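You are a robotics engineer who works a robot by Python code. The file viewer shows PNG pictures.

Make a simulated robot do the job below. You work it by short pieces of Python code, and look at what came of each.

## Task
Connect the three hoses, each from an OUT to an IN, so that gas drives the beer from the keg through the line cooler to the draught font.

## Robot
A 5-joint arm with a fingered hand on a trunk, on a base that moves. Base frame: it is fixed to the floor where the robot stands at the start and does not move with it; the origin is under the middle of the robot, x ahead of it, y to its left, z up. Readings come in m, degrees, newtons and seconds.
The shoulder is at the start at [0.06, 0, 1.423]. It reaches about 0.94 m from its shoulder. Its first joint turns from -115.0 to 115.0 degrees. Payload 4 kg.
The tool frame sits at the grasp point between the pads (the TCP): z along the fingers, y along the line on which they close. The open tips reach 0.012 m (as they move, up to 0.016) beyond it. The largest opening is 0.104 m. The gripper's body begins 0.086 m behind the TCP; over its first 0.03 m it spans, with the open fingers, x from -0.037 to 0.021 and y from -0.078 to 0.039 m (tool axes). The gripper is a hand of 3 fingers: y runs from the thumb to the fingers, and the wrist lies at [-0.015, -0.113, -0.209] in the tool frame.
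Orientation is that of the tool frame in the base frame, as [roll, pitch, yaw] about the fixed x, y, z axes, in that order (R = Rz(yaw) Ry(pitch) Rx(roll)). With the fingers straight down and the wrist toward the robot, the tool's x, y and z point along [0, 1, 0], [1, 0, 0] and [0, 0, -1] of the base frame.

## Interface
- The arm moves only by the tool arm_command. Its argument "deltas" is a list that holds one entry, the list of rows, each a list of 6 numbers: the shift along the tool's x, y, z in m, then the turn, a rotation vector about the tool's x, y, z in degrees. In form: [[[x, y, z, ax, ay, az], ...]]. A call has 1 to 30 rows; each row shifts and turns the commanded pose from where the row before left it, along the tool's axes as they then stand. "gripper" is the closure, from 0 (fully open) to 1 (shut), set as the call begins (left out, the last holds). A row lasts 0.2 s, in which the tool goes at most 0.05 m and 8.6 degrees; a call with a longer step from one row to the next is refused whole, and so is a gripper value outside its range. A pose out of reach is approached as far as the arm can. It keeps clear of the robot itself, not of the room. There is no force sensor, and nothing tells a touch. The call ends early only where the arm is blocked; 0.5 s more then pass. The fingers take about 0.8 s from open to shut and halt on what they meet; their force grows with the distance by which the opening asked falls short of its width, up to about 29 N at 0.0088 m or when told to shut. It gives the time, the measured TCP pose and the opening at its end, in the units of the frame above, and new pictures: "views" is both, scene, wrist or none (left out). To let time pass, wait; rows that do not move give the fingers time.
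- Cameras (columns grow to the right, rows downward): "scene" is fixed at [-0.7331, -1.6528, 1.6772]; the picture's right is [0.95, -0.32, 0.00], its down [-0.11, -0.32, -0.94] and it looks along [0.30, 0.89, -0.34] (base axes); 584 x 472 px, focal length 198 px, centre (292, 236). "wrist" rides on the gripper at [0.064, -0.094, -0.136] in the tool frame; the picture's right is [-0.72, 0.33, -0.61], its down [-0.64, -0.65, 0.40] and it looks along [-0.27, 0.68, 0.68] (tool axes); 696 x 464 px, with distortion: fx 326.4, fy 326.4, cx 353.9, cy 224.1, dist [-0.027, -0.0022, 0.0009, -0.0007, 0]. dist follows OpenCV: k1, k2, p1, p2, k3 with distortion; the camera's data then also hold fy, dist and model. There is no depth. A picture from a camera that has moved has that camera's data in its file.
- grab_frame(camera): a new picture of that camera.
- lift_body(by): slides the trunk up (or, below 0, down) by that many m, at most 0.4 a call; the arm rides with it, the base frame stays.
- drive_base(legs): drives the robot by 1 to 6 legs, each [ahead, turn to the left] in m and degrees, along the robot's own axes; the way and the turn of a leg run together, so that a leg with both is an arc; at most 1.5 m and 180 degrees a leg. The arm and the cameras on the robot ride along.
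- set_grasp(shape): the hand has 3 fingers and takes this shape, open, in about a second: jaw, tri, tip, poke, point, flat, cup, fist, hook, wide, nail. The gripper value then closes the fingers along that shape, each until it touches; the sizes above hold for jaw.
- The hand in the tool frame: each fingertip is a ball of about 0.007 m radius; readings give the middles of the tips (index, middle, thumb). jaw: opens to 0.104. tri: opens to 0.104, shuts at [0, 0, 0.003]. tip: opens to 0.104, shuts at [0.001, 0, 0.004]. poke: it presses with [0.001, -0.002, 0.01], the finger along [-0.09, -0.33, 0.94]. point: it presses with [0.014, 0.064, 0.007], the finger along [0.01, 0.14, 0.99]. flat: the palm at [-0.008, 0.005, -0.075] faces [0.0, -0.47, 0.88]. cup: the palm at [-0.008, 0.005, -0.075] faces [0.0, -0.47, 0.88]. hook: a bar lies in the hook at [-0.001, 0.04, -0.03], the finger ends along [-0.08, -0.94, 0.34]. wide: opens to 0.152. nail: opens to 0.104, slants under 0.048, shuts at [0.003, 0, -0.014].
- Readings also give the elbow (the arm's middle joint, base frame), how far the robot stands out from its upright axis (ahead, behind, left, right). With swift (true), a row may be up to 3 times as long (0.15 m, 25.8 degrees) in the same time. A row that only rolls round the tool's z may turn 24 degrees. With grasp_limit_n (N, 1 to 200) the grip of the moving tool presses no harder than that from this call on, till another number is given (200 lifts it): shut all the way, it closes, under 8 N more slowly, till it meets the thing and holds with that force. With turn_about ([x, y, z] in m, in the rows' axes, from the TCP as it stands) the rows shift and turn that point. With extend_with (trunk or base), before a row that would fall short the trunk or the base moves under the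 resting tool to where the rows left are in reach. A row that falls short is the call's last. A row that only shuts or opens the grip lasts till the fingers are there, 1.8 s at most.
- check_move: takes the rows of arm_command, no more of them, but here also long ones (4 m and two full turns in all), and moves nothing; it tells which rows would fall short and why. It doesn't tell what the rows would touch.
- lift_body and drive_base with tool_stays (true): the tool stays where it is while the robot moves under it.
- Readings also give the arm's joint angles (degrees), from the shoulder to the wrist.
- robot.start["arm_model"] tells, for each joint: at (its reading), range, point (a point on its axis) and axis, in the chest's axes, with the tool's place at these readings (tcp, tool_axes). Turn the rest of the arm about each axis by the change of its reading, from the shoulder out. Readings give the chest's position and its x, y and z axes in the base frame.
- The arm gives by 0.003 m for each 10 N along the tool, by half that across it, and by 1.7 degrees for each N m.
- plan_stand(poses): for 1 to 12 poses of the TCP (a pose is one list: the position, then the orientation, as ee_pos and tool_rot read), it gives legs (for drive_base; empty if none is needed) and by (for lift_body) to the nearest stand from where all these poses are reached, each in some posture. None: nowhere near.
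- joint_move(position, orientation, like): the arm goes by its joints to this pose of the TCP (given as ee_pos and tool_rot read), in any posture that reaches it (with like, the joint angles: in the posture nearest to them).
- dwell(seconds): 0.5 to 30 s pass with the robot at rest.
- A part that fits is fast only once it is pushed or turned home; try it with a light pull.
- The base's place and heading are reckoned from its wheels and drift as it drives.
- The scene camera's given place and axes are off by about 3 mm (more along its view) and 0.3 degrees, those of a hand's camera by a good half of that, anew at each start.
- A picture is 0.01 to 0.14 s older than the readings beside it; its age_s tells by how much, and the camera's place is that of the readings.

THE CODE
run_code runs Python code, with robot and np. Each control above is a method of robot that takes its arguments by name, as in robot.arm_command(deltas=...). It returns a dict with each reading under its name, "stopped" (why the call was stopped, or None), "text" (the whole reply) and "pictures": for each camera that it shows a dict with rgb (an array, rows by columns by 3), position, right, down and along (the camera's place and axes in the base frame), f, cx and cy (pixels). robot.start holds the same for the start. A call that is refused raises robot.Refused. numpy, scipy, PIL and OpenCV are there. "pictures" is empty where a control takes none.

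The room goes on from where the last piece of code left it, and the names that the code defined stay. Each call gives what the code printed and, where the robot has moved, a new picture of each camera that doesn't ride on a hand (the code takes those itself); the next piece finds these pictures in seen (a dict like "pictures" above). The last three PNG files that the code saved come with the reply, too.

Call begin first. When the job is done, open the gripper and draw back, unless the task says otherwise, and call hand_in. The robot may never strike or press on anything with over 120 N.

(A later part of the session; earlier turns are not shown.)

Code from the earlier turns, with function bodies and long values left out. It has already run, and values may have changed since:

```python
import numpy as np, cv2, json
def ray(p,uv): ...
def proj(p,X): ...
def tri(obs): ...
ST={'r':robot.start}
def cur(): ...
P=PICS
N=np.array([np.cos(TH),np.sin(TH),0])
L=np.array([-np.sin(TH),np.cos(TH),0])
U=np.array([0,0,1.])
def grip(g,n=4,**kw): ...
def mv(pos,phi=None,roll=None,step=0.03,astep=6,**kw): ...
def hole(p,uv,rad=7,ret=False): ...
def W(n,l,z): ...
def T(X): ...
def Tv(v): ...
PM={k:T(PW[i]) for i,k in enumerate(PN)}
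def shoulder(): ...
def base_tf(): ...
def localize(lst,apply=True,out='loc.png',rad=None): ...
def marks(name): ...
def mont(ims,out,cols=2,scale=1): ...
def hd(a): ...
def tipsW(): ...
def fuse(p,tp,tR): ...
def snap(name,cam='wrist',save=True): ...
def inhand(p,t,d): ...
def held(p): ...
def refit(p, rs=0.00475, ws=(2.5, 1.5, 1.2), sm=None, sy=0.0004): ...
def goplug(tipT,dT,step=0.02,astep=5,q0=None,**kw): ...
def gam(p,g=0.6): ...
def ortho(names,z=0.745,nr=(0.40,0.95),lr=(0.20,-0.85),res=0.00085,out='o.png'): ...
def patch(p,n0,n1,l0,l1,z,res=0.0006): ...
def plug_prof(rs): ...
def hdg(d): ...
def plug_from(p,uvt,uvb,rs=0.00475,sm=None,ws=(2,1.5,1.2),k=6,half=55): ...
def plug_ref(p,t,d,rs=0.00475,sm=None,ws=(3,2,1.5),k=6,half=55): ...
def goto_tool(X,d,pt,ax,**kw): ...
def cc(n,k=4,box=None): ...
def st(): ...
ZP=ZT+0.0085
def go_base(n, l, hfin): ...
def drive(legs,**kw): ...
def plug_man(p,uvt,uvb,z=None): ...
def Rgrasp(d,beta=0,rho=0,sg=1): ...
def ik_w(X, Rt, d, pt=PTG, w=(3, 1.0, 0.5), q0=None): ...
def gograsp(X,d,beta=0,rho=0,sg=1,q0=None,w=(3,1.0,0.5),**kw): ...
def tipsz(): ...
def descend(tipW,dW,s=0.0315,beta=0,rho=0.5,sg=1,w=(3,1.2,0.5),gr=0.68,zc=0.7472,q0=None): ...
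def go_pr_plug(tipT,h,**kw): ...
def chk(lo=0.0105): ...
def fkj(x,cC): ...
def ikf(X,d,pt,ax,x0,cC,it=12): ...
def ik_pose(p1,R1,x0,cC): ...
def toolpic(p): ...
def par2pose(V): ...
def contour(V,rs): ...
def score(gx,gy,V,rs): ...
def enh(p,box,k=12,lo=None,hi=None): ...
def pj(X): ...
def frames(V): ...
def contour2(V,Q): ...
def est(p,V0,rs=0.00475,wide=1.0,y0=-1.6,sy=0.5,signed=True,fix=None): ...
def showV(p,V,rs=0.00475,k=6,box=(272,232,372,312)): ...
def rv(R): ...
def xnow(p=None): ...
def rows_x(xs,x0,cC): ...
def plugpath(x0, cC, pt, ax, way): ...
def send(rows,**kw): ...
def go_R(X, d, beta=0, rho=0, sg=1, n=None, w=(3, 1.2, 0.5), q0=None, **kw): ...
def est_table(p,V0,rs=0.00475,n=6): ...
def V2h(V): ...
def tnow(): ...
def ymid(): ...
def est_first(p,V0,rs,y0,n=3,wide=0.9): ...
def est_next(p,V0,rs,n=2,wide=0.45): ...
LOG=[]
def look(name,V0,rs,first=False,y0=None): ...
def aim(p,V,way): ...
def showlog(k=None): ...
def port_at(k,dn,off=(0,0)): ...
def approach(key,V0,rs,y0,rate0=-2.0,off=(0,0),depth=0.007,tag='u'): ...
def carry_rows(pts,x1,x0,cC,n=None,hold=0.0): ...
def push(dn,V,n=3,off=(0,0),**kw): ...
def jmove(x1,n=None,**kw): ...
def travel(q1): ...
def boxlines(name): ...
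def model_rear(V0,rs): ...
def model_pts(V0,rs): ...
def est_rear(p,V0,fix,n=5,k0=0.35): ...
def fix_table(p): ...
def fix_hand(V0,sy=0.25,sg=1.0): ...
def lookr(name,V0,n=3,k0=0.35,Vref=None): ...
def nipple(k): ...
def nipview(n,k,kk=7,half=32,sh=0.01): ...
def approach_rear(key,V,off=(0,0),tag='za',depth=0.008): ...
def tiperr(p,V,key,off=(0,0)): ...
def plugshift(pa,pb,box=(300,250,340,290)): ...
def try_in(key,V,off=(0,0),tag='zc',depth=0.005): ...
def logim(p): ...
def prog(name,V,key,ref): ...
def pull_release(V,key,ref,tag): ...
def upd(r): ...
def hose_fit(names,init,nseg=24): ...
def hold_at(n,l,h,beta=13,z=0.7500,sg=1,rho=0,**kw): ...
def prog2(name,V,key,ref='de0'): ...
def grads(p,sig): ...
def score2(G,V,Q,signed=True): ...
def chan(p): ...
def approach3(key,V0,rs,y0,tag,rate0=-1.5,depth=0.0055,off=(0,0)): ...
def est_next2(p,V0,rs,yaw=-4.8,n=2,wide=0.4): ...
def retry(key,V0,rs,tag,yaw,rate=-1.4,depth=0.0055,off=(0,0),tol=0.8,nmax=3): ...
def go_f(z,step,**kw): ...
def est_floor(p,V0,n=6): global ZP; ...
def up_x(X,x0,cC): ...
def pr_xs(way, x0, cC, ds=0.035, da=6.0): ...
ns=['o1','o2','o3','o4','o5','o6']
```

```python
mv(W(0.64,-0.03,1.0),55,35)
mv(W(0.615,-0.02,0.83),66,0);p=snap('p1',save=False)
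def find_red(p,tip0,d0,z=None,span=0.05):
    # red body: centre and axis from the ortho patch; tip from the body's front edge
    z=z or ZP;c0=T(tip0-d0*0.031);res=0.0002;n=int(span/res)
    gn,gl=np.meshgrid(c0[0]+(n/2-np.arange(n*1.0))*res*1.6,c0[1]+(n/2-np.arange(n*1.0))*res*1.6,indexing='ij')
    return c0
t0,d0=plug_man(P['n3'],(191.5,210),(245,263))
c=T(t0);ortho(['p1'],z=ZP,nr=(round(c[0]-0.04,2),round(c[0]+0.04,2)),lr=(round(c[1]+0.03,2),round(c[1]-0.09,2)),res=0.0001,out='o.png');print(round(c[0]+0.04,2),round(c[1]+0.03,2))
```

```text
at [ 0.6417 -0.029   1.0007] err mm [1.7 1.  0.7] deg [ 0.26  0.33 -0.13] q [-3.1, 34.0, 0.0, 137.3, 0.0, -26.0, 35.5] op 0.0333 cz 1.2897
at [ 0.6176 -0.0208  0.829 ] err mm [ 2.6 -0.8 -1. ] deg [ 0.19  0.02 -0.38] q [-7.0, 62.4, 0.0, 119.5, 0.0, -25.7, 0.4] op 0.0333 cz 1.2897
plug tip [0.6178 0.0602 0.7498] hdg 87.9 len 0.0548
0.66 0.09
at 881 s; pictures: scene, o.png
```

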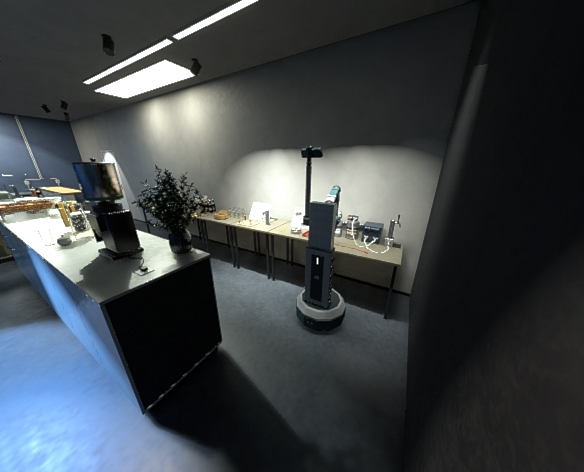

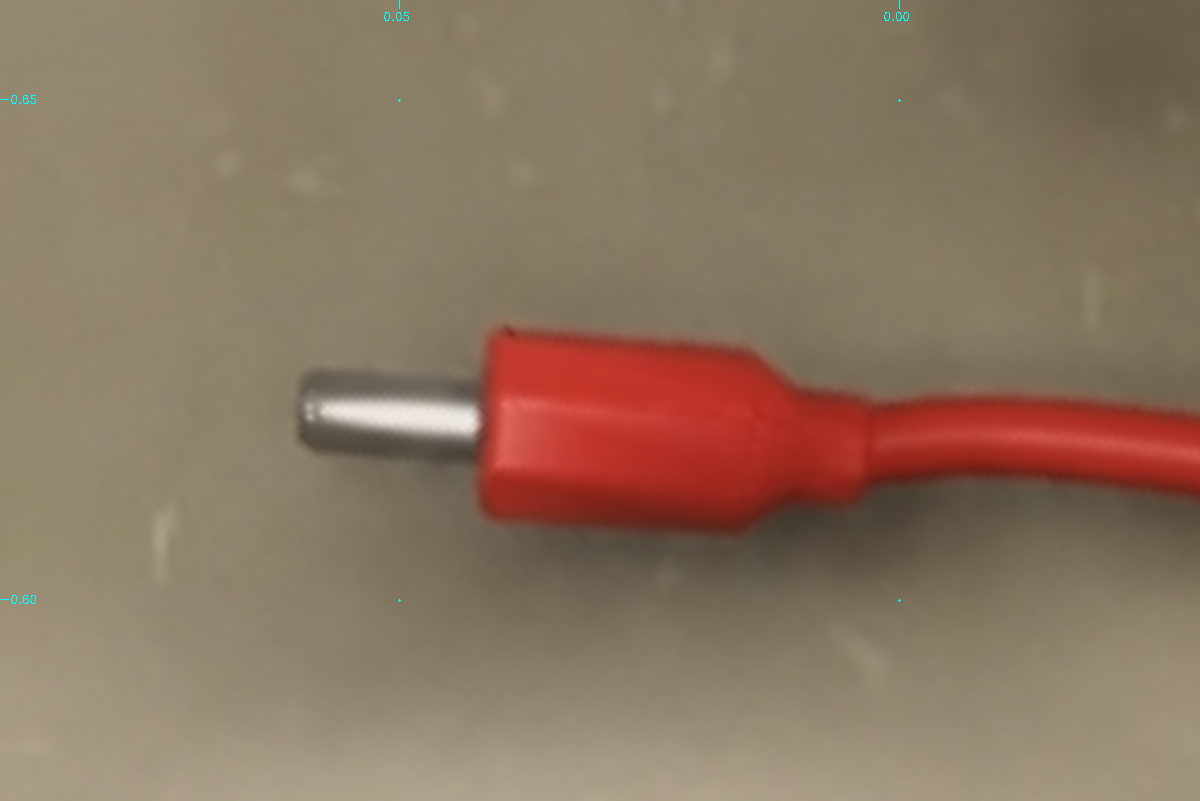

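```python
tR_=W(0.619,0.0595,ZP);dR_=hd(85.9)
descend(tR_,dR_,s=0.0328,beta=15,rho=0,sg=1,gr=0.72,zc=0.7498,q0=[-14,80,0,115,0,-58,22])
p=snap('p2',save=False)
V,s=est_table(p,[1.3,ymid(),4,15,0,0],0.004);print(np.round(V,1),s,ymid())
mont([p['rgb'],showV(p,V,0.004)[:464]],'m.png')
```

```text
ori err (rho,beta,yaw) [-0.   0.6 -2.7] at [0.6161 0.0257 0.7834] err mm [-0.4 -0.2  0. ] deg [-0.23 -0.13  0.43] q [-11.6, 76.3, 0.0, 118.4, 0.0, -54.3, 22.8] op 0.03 cz 1.2897
ori err (rho,beta,yaw) [-0.   0.6 -2.7] at [0.6148 0.0268 0.7591] err mm [-1.8  0.9 -0.3] deg [ 0.19  0.02 -0.12] q [-11.7, 80.3, 0.0, 114.6, 0.0, -54.4, 23.5] op 0.03 cz 1.2897
[0.757  0.7526 0.7568]
ori err (rho,beta,yaw) [-0.   0.6 -2.6] at [0.6175 0.0246 0.7535] err mm [ 1.  -1.3  0.3] deg [ 0.07 -0.06 -0.05] q [-11.4, 81.2, 0.0, 113.5, 0.0, -54.2, 23.3] op 0.0304 cz 1.2898
[0.7514 0.7481 0.7511]
along [0.0261 0.0441 0.0332] across [ 0.0228  0.0213 -0.0226]
[ 1.3 -1.1  3.6 14.5 -2.7  0.1] 33.5026969271503 -1.3249999999999997
at 884 s; pictures: scene, m.png
```

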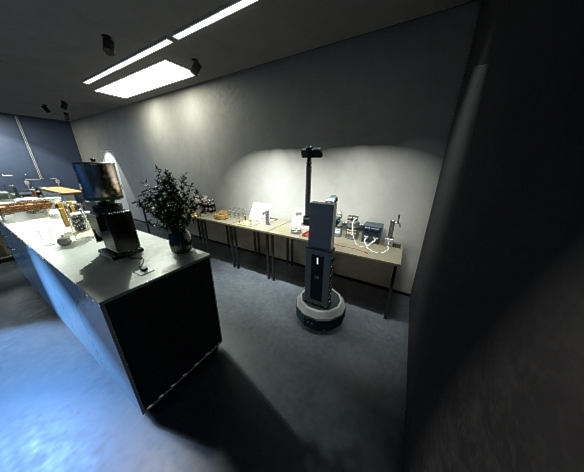

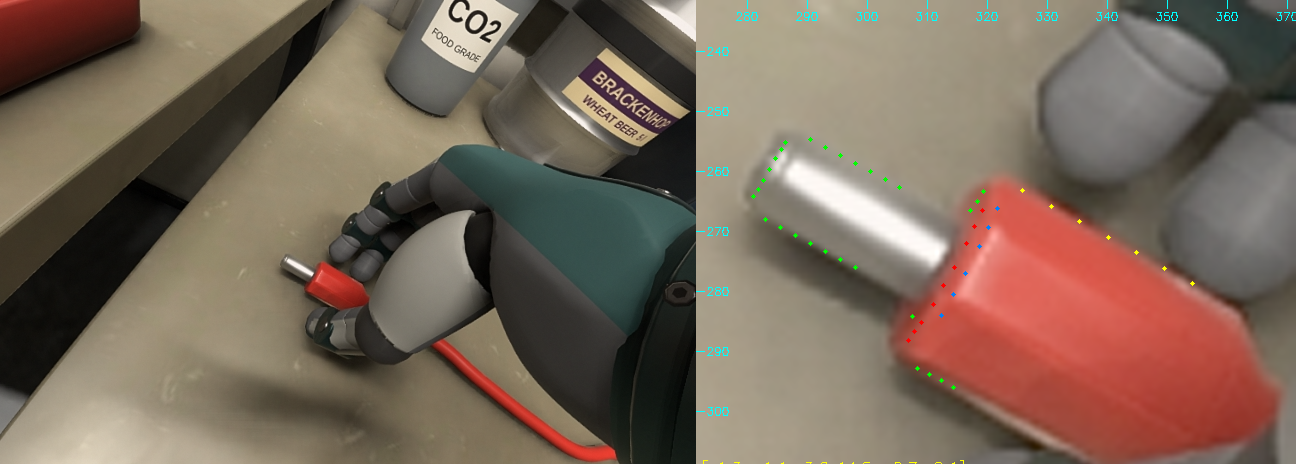

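```python
grip(1.0,n=5,grasp_limit_n=7);st()
grip(1.0,n=2,grasp_limit_n=14);st();print(tipsz())
p=snap('p3',save=False)
for i in range(3):
    V,s=est_table(p,[1.3,ymid(),3.6,14.5,-2.7,0],0.004,n=4);print(np.round(V,1),round(s,1),ymid())
mont([p['rgb'],showV(p,V,0.004)[:464]],'m.png')
Vt=V+np.array([0,0,1,-4,0,0])
x0,cC=xnow(p);x1,e=ikf(port_at('GO',-0.017,(0,0.001)),N,*V2h(Vt),[-5,51,82,42,100],cC);print(x1,e)
CW=[W(0.617,0.032,0.79),W(0.625,0.08,0.93),W(0.675,0.065,1.025),W(0.75,0.012,1.028)]
rows=carry_rows(CW,x1,x0,cC,hold=0.1);print(len(rows))
xs=pr_xs([(W(0.765,0.0,1.035),x1[1:4].sum()-90-10,x1[4]),(W(0.74,0.0,1.10),0,92)],x1,cC,da=7.5);print(len(xs),np.round(xs[-1]))
print(robot.check_move(deltas=[rows])['text'][:100])
```

```text
t 885.9 op 0.0143 [[0.0082, 0.0114, 0.0038], [-0.0072, 0.0135, 0.0035], [-0.0006, -0.0175, 0.0026]]
t 886.7 op 0.0122 [[0.0082, 0.0109, 0.0036], [-0.0091, 0.0128, 0.0034], [-0.0001, -0.0157, 0.0031]]
[0.7524 0.7483 0.7507]
[ 1.5 -2.   4.4 14.8 -3.9  1.1] 35.1 -1.9249999999999996
[ 1.5 -1.9  4.4 14.8 -4.1  0.3] 34.9 -1.9249999999999996
[ 1.6 -2.   4.3 14.8 -4.  -1.1] 35.0 -1.9249999999999996
[ -4.7691  47.0236  90.7228  36.0585 104.6491] 6.68246091516941e-11
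16
12 [ -5.  58. 130. -98.  92.]
every row is in reach
fingertips at the last pose, as now bent (base frame): [[0.596, 0.52, 1.015],
at 887 s; pictures: scene, m.png
```

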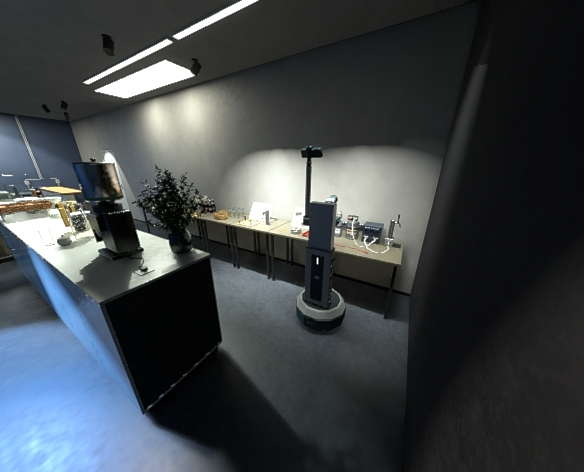

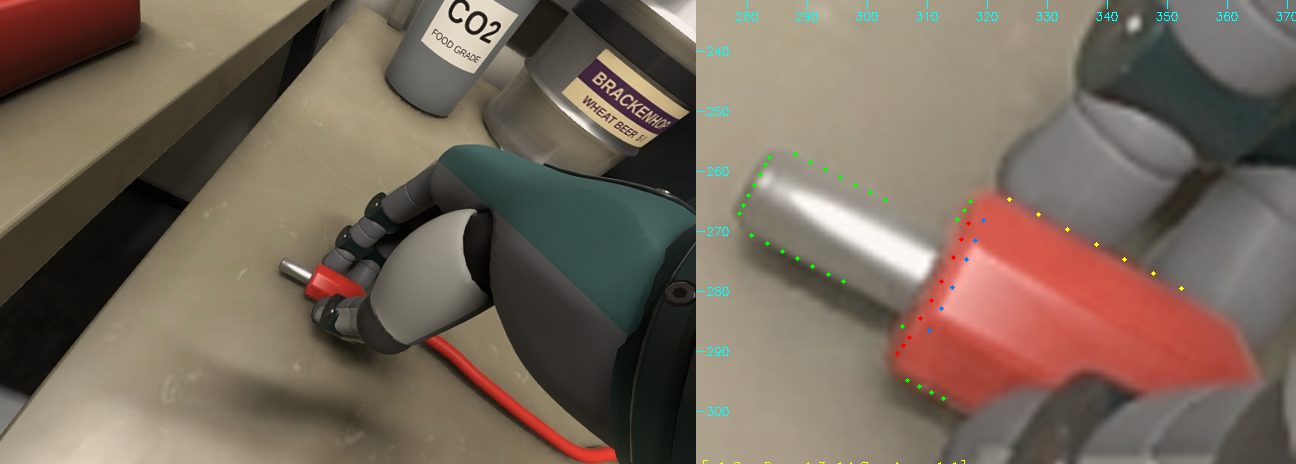

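```python
def aim2(p,V,way,**kw):
    x0,cC=xnow(p);t,d=V2h(V);way=[list(w) for w in way]
    for k in range(8):
        rows=np.array(rows_x(plugpath(x0,cC,t,d,way),x0,cC))
        if np.linalg.norm(rows[:,3:],axis=1).max()<7.0 and np.linalg.norm(rows[:,:3],axis=1).max()<0.04: break
        way[0][2]+=1
    return send(rows.tolist(),**kw)
def est_air(p,V0,rs,yaw,y0,wide,n,sx=1.2):
    fx=lambda V:0.5*((V[:,4]-yaw)/1.0)**2+0.5*((V[:,5]-V0[5])/6)**2+0.5*((V[:,0]-V0[0])/sx)**2+0.5*((V[:,2]-V0[2])/sx)**2
    return max([est(p,V0,rs=rs,wide=wide,y0=y0,sy=0.2,fix=fx) for _ in range(n)],key=lambda a:a[1])
def safe_up(l0,roll):
    x0,cC=xnow();pp=fkj(x0,cC)[0];c=T(pp)
    xs=pr_xs([(W(min(c[0],0.80)-0.035,c[1],c[2]+0.012),x0[1:4].sum()-100,x0[4]),(W(0.74,l0,1.10),0,roll)],x0,cC,da=7.5)
    send(rows_x(xs,x0,cC));print('safe pose',T(cur()[0]));st()
def insert_auto(key,V0,rs,yaw,y0,tag,zoffs=(-0.0004,-0.0016,0.0008),rate=-1.5,depth=0.0055):
    Vp=np.array(V0,float);k=0
    for att,zo in enumerate(zoffs):
        off=(0.0002,zo)
        for i in range(5):
            nm=tag+str(k);k+=1;p=snap(nm,save=False)
            Vx,s=est_air(p,Vp,rs,yaw,y0,0.9 if i==0 else 0.4,3 if i==0 else 2,2.0 if k==1 else 1.0);LOG.append((nm,Vx,rs))
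            Vp=Vx.copy();Vp[3]+=rate*0.7
            e=tiperr(p,Vp,key,off);t,d=V2h(Vp);tw=p['tp']+p['tR']@t;el=np.hypot(*e[1:]);dd=p['tR']@d
            print(att,i,'t',tnow(),np.round(Vx,1),'s %.0f'%s,'e',np.round(e,1),'dir',np.round(Tv(dd),3))
            if s<36: return 'bad',Vp
            if Vx[3]<-6: return 'beta',Vp
            if e[0]>-6 and el<(0.85,0.85,0.95,1.2,1.6)[i] and dd@N>0.998: break
            if i==4: return 'off',Vp
            big=el>3 or e[0]<-12
            dn=((-0.0075 if big else -0.0032)-e[0]*1e-3)*(1 if big else 0.85)
            aim2(p,Vp,[(tw+N*dn-(1.0 if big else 0.7)*1e-3*(L*e[1]+U*e[2]),N if (big or dd@N<0.9993) else dd,2 if big else 1)])
        c=-0.6e-3*(L*e[1]+U*e[2])
        aim2(p,Vp,[(tw+N*(-0.0005-e[0]*1e-3)+c,dd,1),(tw+N*(depth-e[0]*1e-3)+c,dd,2)])
        q=snap(tag+'e%d'%att,save=False);e=tiperr(q,Vp,key,off);print(' end',np.round(e,1))
        if e[0]>3.2: return 'in',Vp
        x0,cC=xnow(q);pp,R=fkj(x0,cC)[:2];tw=pp+R@t
        aim2(q,Vp,[(tw-N*0.003-R[:,2]*0.002,R@d,1),(tw-N*0.0115-R[:,2]*0.002,R@d,1)])
    return 'miss',Vp
n0=len(LOG);p=snap('p4',save=False)
x0,cC=xnow(p);x1,e=ikf(port_at('GO',-0.017,(0,0.001)),N,*V2h(Vt),[-5,51,82,42,100],cC)
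rows=carry_rows(CW,x1,x0,cC,hold=0.1)
send(rows,gripper=1.0,grasp_limit_n=17)
res_='short'
try:
    if not ST['short']: res_,V=insert_auto('GO',Vt,0.004,-3.6,-1.9,'q')
except Exception as ex:
    print('EXC',ex);res_='exc'
print(res_)
if res_=='in': push(0.003,V,1)
else: safe_up(0.0,92)
p=snap('q99');st();showlog(min(9,len(LOG)-n0));mont([cc('q99',k=6,box=(250,215,370,315))],'m1.png',cols=1)
```

```text
0 0 t 890.4 [ 2.3 -1.9  5.5 20.3 -3.3  9.7] s 54 e [-15.3   5.9  -2.9] dir [ 0.989  0.078 -0.126]
0 1 t 891.8 [ 2.5 -2.   5.6 18.8 -3.1 12. ] s 52 e [-8.3 -1.4  0.7] dir [ 1.    -0.017  0.019]
0 2 t 892.8 [ 2.6 -2.   5.8 19.1 -3.7 12.1] s 54 e [-3.   0.4  0.2] dir [ 1.    -0.003  0.023]
 end [ 5.3 -0.7 -1.4]
in
t 894.8 op 0.0116 [[0.0088, 0.0107, 0.0036], [-0.0086, 0.0126, 0.0041], [0.0002, -0.0149, 0.003]]
at 895 s; pictures: scene, q99.png, log.png, m1.png
```

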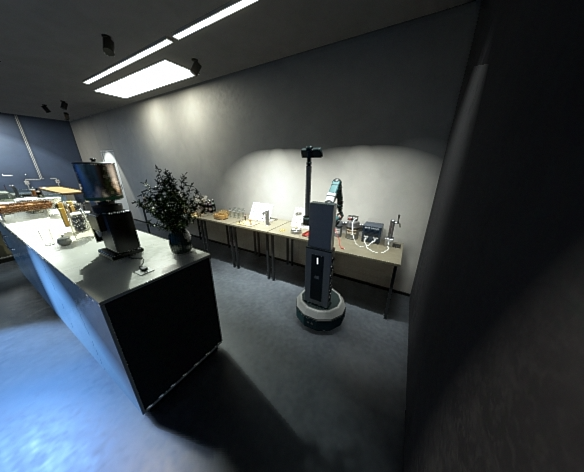

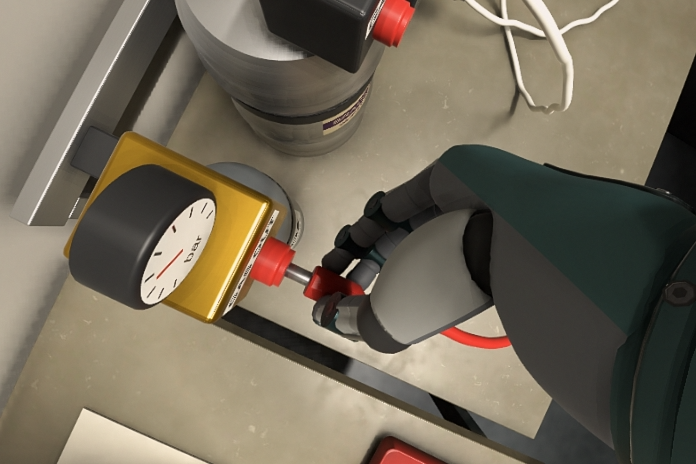

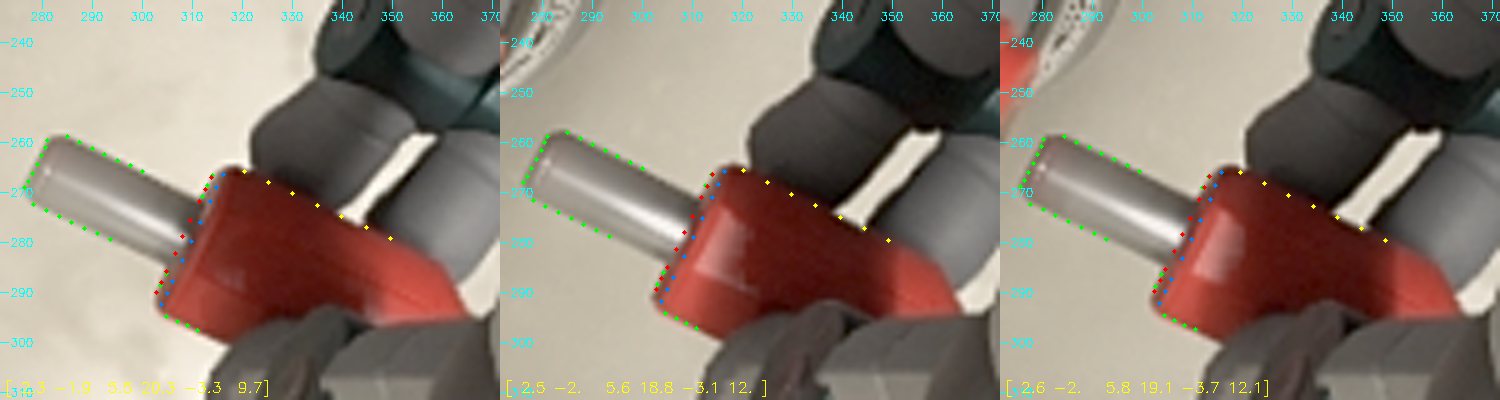

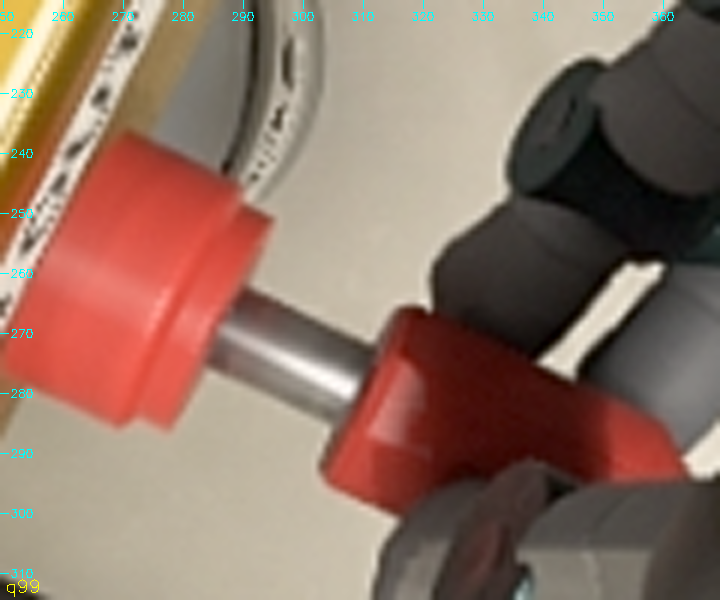

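```python
V=np.array([2.6,-2,5.8,18.5,-3.5,12])
p=snap('r0',save=False);e=tiperr(p,V,'GO');print(e)
push(0.006,V,2,off=(-0.0003*e[1],-0.0003*e[2]));p=prog2('r1',V,'GO','r0')
push(0.004,V,2,gripper=1.0,grasp_limit_n=200);p=prog2('r2',V,'GO','r0')
mont([cc(n,k=6,box=(250,215,370,315)) for n in ['r1','r2']],'m1.png',cols=2)
```

```text
[ 6.802  -0.1836 -1.0431]
r1 [11.5 -0.1 -1.5] cam [ 0.8455 -0.0289  1.1979] shift [0.25 0.75] op 0.0117
r2 [15.2 -1.5 -0.5] cam [ 0.8491 -0.0301  1.199 ] shift [-1.    0.25] op 0.0101
at 897 s; pictures: scene, m1.png
```

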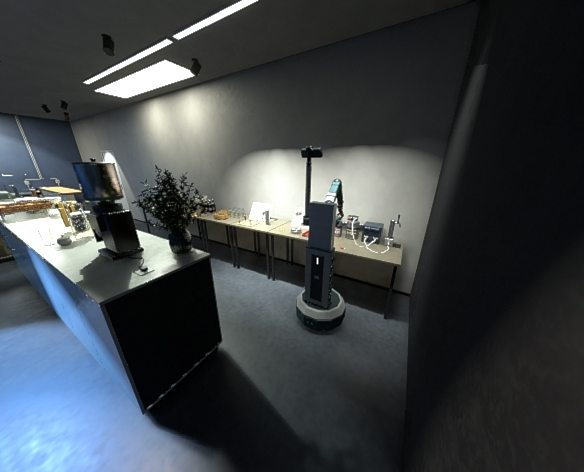

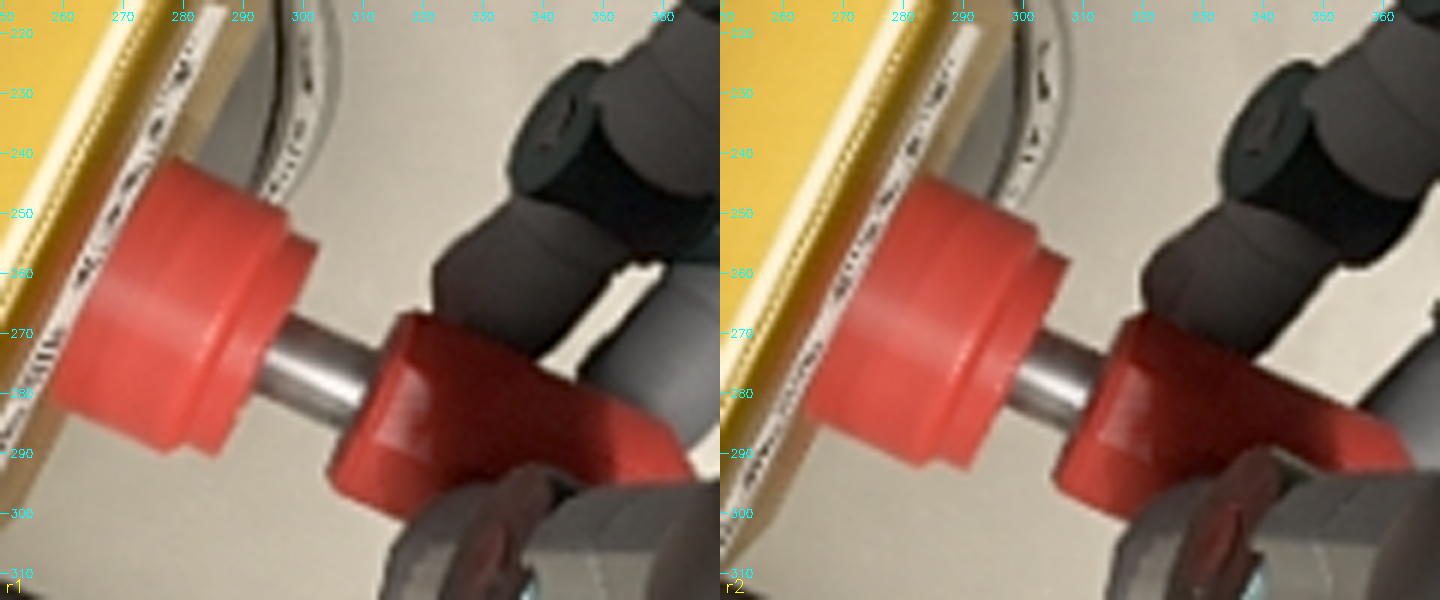

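```python
push(0.008,V,2);p=prog2('r3',V,'GO','r0');st()
mont([cc(n,k=6,box=(250,215,370,315)) for n in ['r2','r3']],'m1.png',cols=2)
```

```text
r3 [19.1 -0.9 -0.5] cam [ 0.8545 -0.0293  1.1991] shift [0.25 3.  ] op 0.0075
t 897.5 op 0.0075 [[0.0082, 0.0091, 0.0039], [-0.0067, 0.0122, 0.0037], [-0.0037, -0.0132, 0.0035]]
at 898 s; pictures: scene, m1.png
```

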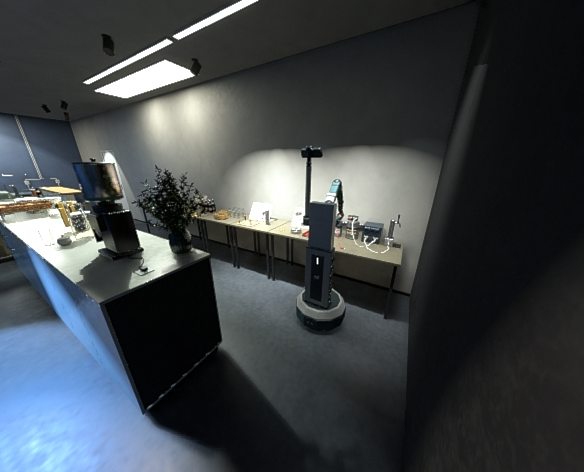

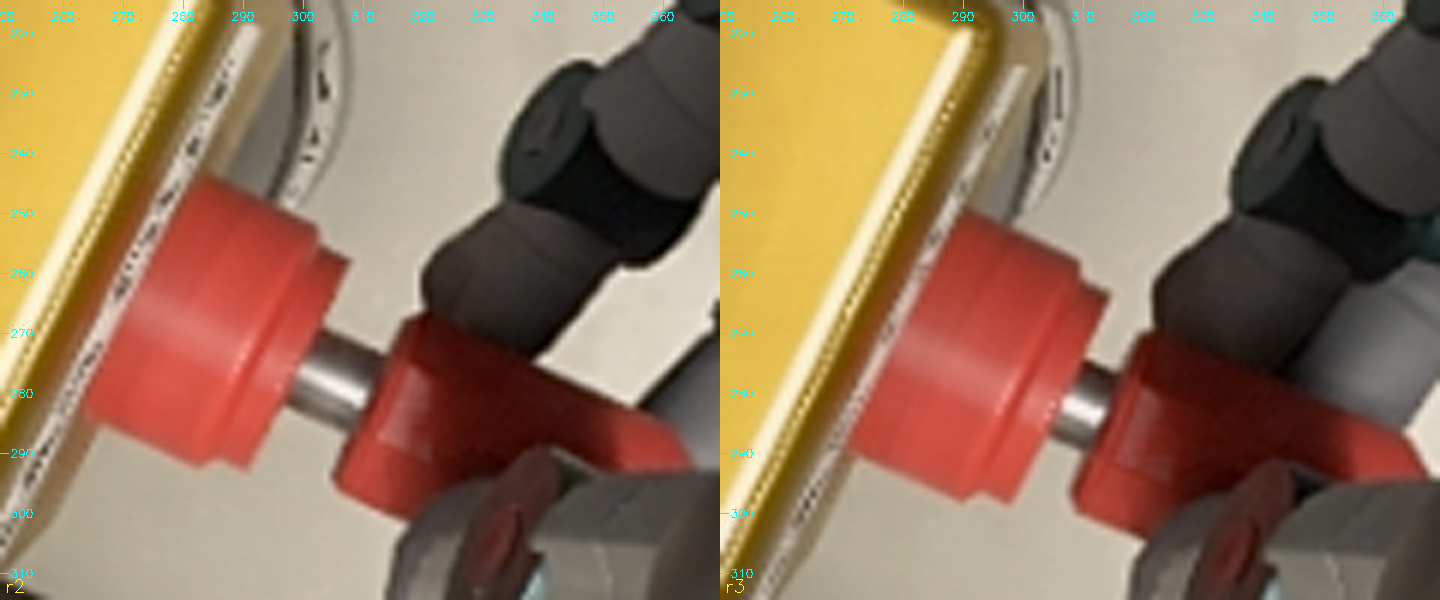

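```python
push(0.007,V,2);p=prog2('r4',V,'GO','r0');st()
mont([cc(n,k=6,box=(250,215,370,315)) for n in ['r3','r4']],'m1.png',cols=2)
```

```text
r4 [21.2 -2.9 -0.9] cam [ 0.8568 -0.0313  1.1988] shift [0.75 3.75] op 0.0075
t 898.2 op 0.0075 [[0.0082, 0.0091, 0.0039], [-0.0067, 0.0122, 0.0037], [-0.006, -0.0146, 0.0016]]
at 898 s; pictures: scene, m1.png
```

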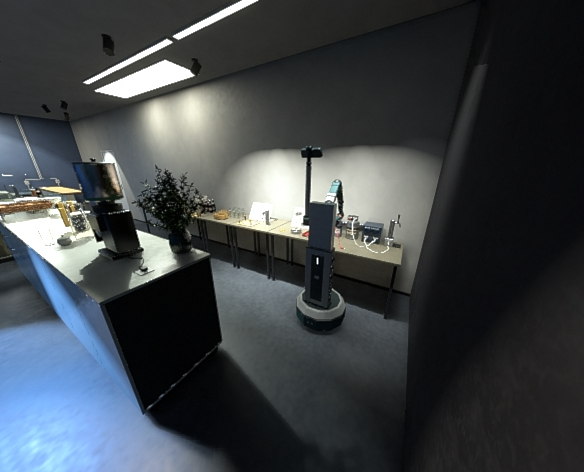

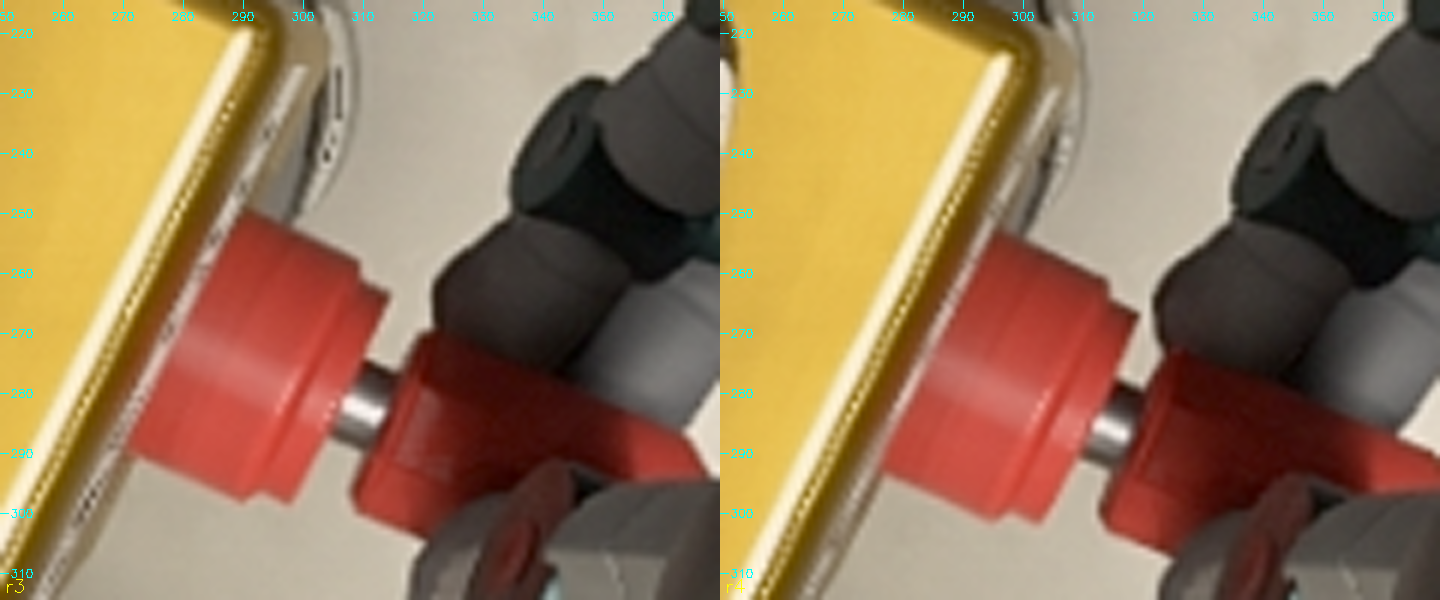

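```python
push(0.0,V,2,off=(0.0035,0.0005));p=prog2('r5',V,'GO','r0');st()
mont([cc(n,k=6,box=(260,225,380,325)) for n in ['r4','r5']],'m1.png',cols=2)
```

```text
r5 [24.7 -1.3  0.9] cam [ 0.8597 -0.0301  1.2005] shift [1. 3.] op 0.0074
t 899.1 op 0.0074 [[0.0082, 0.0091, 0.0039], [-0.0074, 0.0133, 0.0034], [-0.005, -0.0142, 0.0022]]
at 899 s; pictures: scene, m1.png
```

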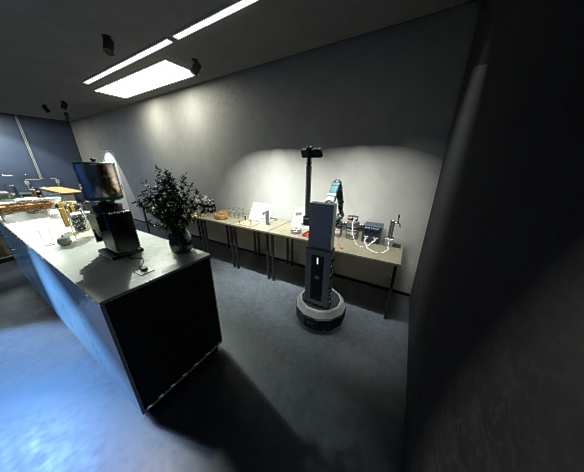

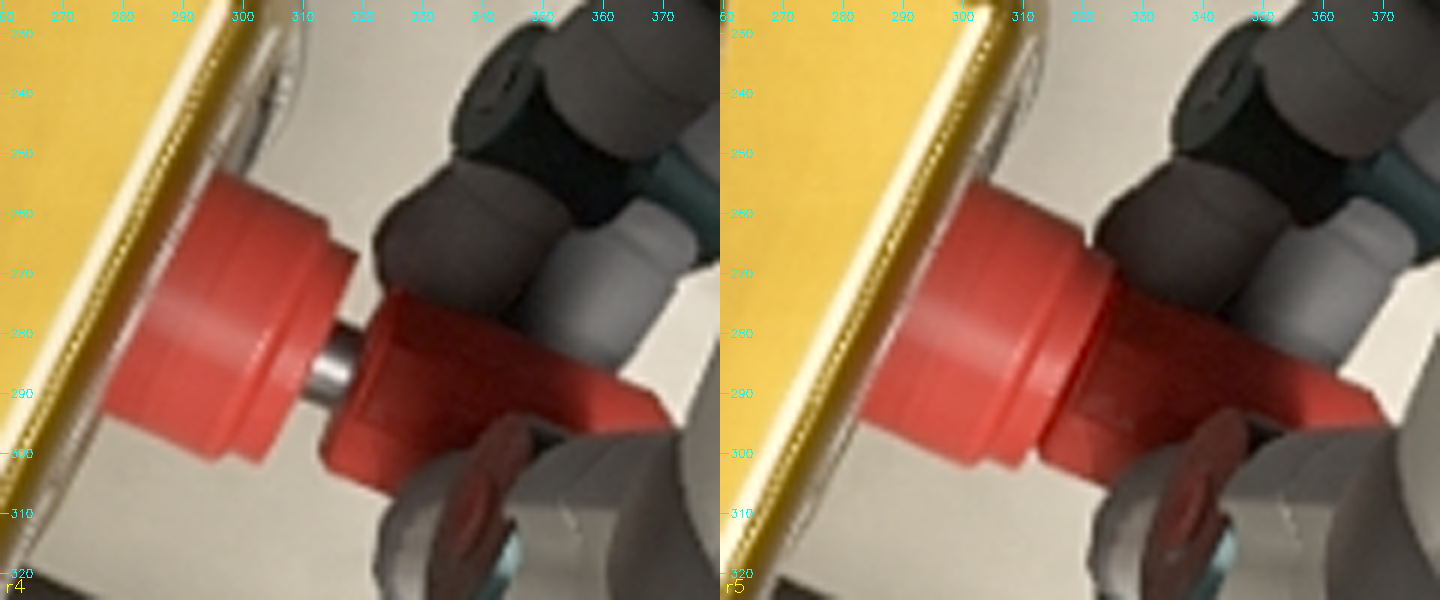

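```python
push(0.0015,V,1);p=prog2('r6',V,'GO','r0')
push(-0.009,V,2);p=prog2('r7',V,'GO','r0')
push(-0.007,V,2,gripper=1.0,grasp_limit_n=7);p=prog2('r8',V,'GO','r0')
grip(0.64,n=3);p=prog2('r9',V,'GO','r0')
mont([cc(n,k=5,box=(260,225,380,325)) for n in ['r6','r7','r8','r9']],'m1.png',cols=2)
```

```text
r6 [25.  -1.2  0.8] cam [ 0.86   -0.03    1.2003] shift [10.25 -9.25] op 0.0074
r7 [24.5 -1.5  0.9] cam [ 0.8582 -0.0303  1.2003] shift [0. 3.] op 0.0072
r8 [22.5 -0.3  2.3] cam [ 0.855  -0.0292  1.2016] shift [-0.5  0. ] op 0.0097
r9 [18.5  2.9 -1.1] cam [ 0.8522 -0.0258  1.1984] shift [ 1.75 -5.5 ] op 0.0378
at 903 s; pictures: scene, m1.png
```

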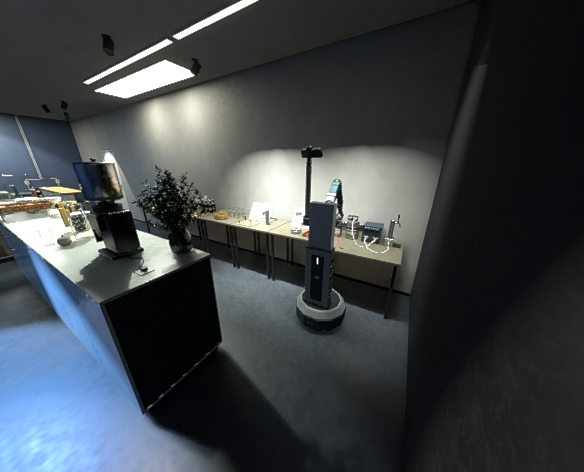

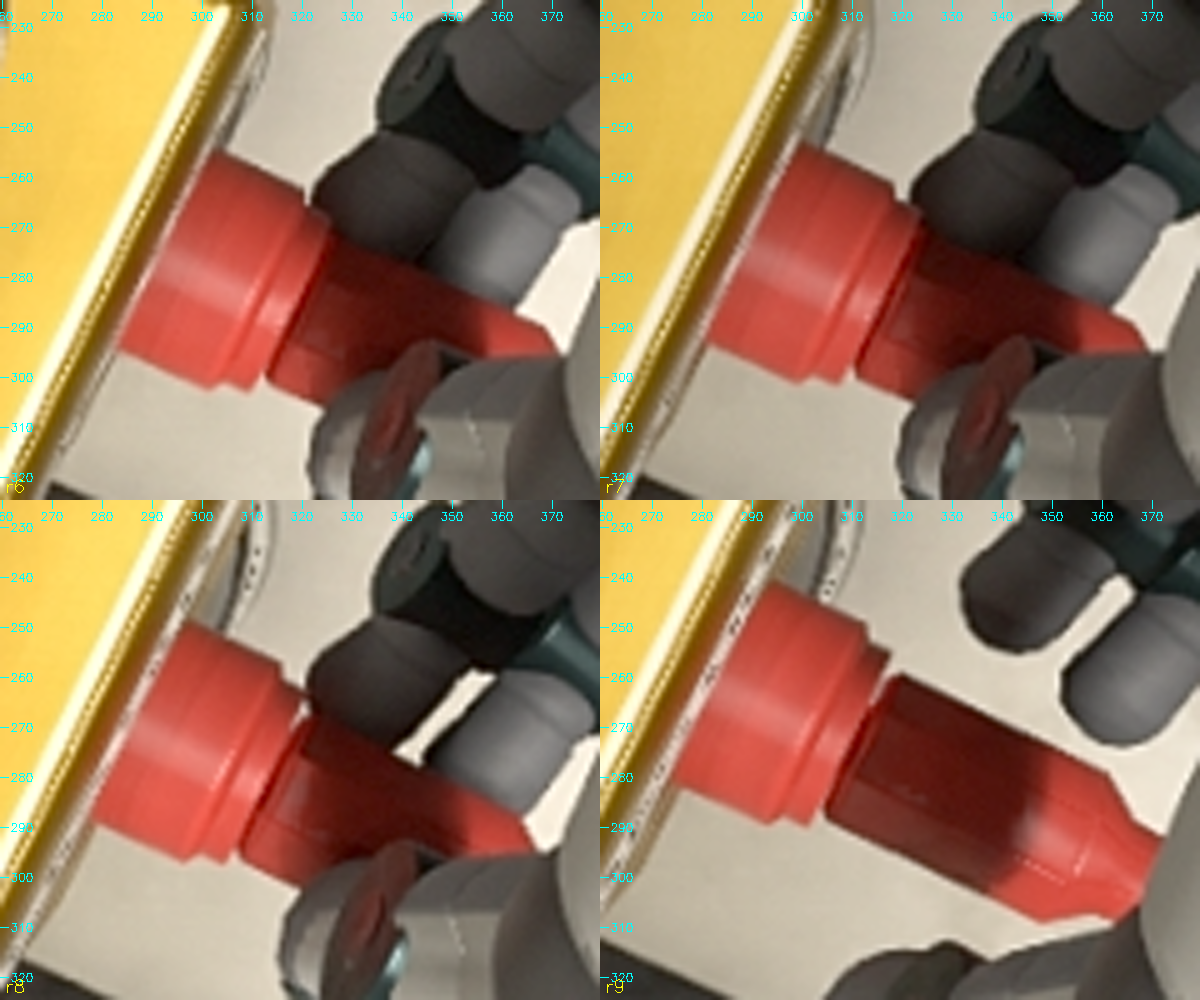

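```python
pp,R=cur();mv(pp-R[:,2]*0.045-N*0.02,step=0.015)
mv(W(0.70,-0.06,1.12),72,70)
mv(W(0.60,-0.15,1.08),78,20);snap('s1',save=False)
mv(W(0.54,-0.28,0.98),80,-10);snap('s2',save=False)
mv(W(0.53,-0.30,0.90),80,-30);snap('s3',save=False)
mont([P[n]['rgb'] for n in ['s1','s2','s3']],'m.png')
ortho(['s3'],z=0.748,nr=(0.42,0.80),lr=(0.1,-0.45),res=0.0005,out='o.png')
```

```text
at [ 0.7961 -0.0278  1.0559] err mm [-2.   1.  -0.2] deg [-0.02  0.12  0.41] q [-2.8, 40.0, 0.0, 99.8, 0.0, 27.1, 109.4] op 0.0378 cz 1.2895
at [ 0.7015 -0.0591  1.1213] err mm [1.5 0.9 1.3] deg [-0.04 -0.35 -0.13] q [1.4, 20.7, 0.0, 119.9, 0.0, 21.1, 70.3] op 0.0378 cz 1.2895
at [ 0.5987 -0.1482  1.0809] err mm [-1.3  1.8  0.9] deg [ 0.23  0.32 -0.19] q [13.4, 19.5, 0.0, 128.7, 0.0, 20.2, 20.5] op 0.0378 cz 1.2895
at [ 0.5413 -0.2825  0.9794] err mm [ 1.3 -2.5 -0.6] deg [-0.08 -0.24 -0.05] q [32.5, 35.9, 0.0, 125.8, 0.0, 8.2, -10.2] op 0.0378 cz 1.2895
at [ 0.5316 -0.3044  0.9014] err mm [ 1.6 -4.4  1.4] deg [-0.16 -0.21  0.12] q [34.0, 49.4, 0.0, 120.7, 0.0, -0.3, -30.4] op 0.0378 cz 1.2895
at 912 s; pictures: scene, m.png, o.png
```

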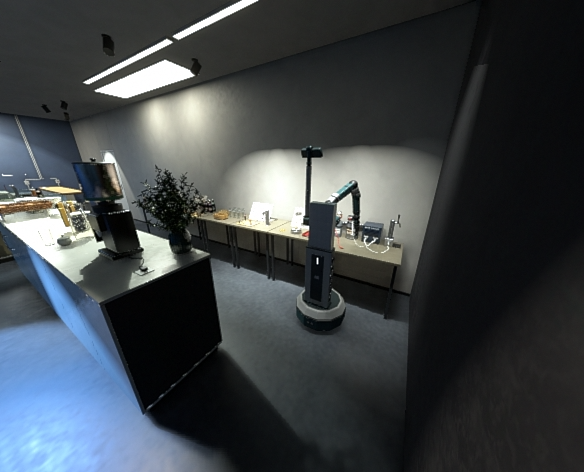

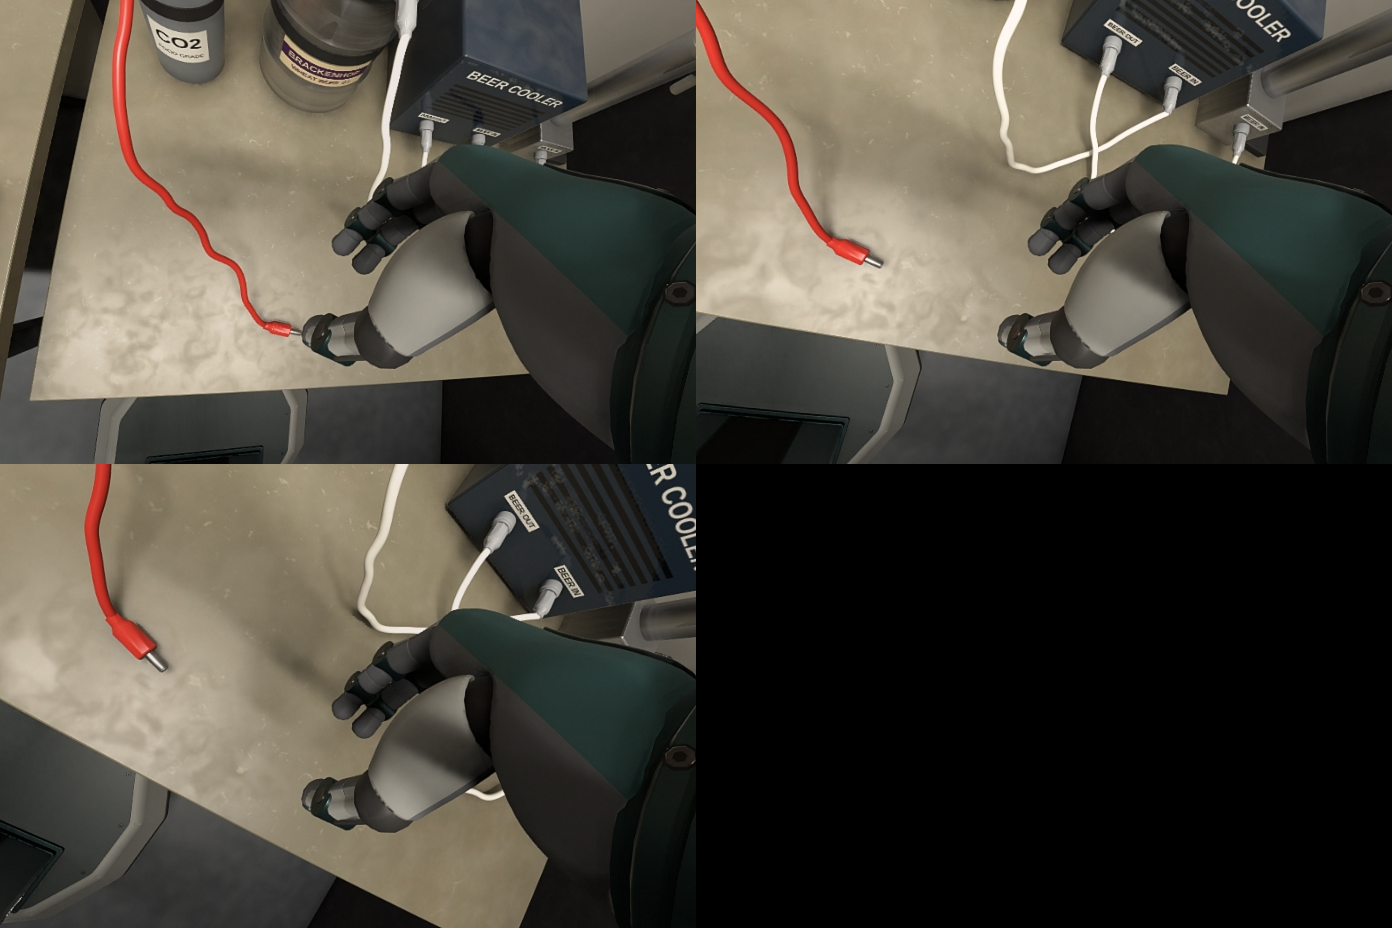

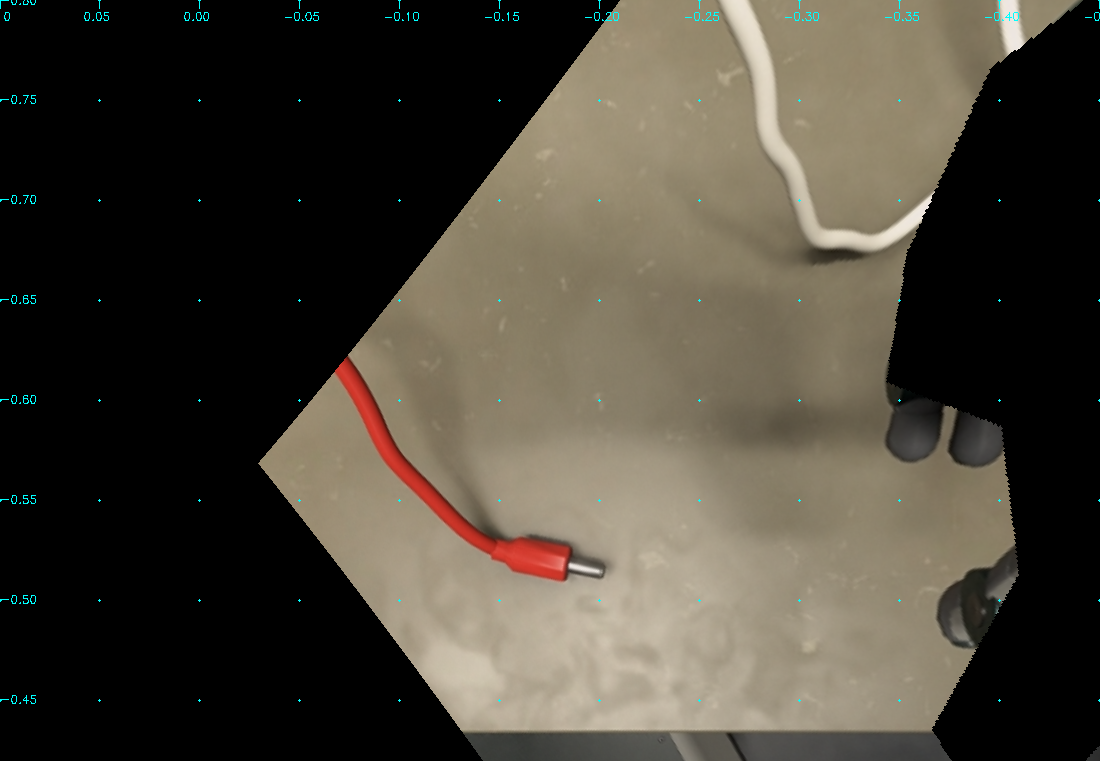

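```python
def onn(p,uv,n):
    o=p['position'];d=ray(p,uv);d=d[1] if isinstance(d,tuple) else d
    return T(o+d*((W(n,0,0)-o)@N)/(d@N))
print(onn(P['o6'],(296,152),0.8665),onn(P['o6'],(417,141),0.8665),onn(P['o2'],(292,116),0.8665))
mv(W(0.51,-0.235,0.83),68,-8);p=snap('s4')
ortho(['s4'],z=ZP,nr=(0.48,0.57),lr=(-0.11,-0.23),res=0.0001,out='o.png')
```

```text
[ 0.8665 -0.1133  1.0649] [ 0.8665 -0.2383  1.0578] [ 0.8665 -0.1102  1.0748]
at [ 0.5067 -0.2332  0.83  ] err mm [-3.3  1.8  0. ] deg [-0.03  0.23  0.17] q [28.8, 62.1, 0.0, 131.1, 0.0, -35.1, -8.1] op 0.0378 cz 1.2895
at 914 s; pictures: scene, s4.png, o.png
```

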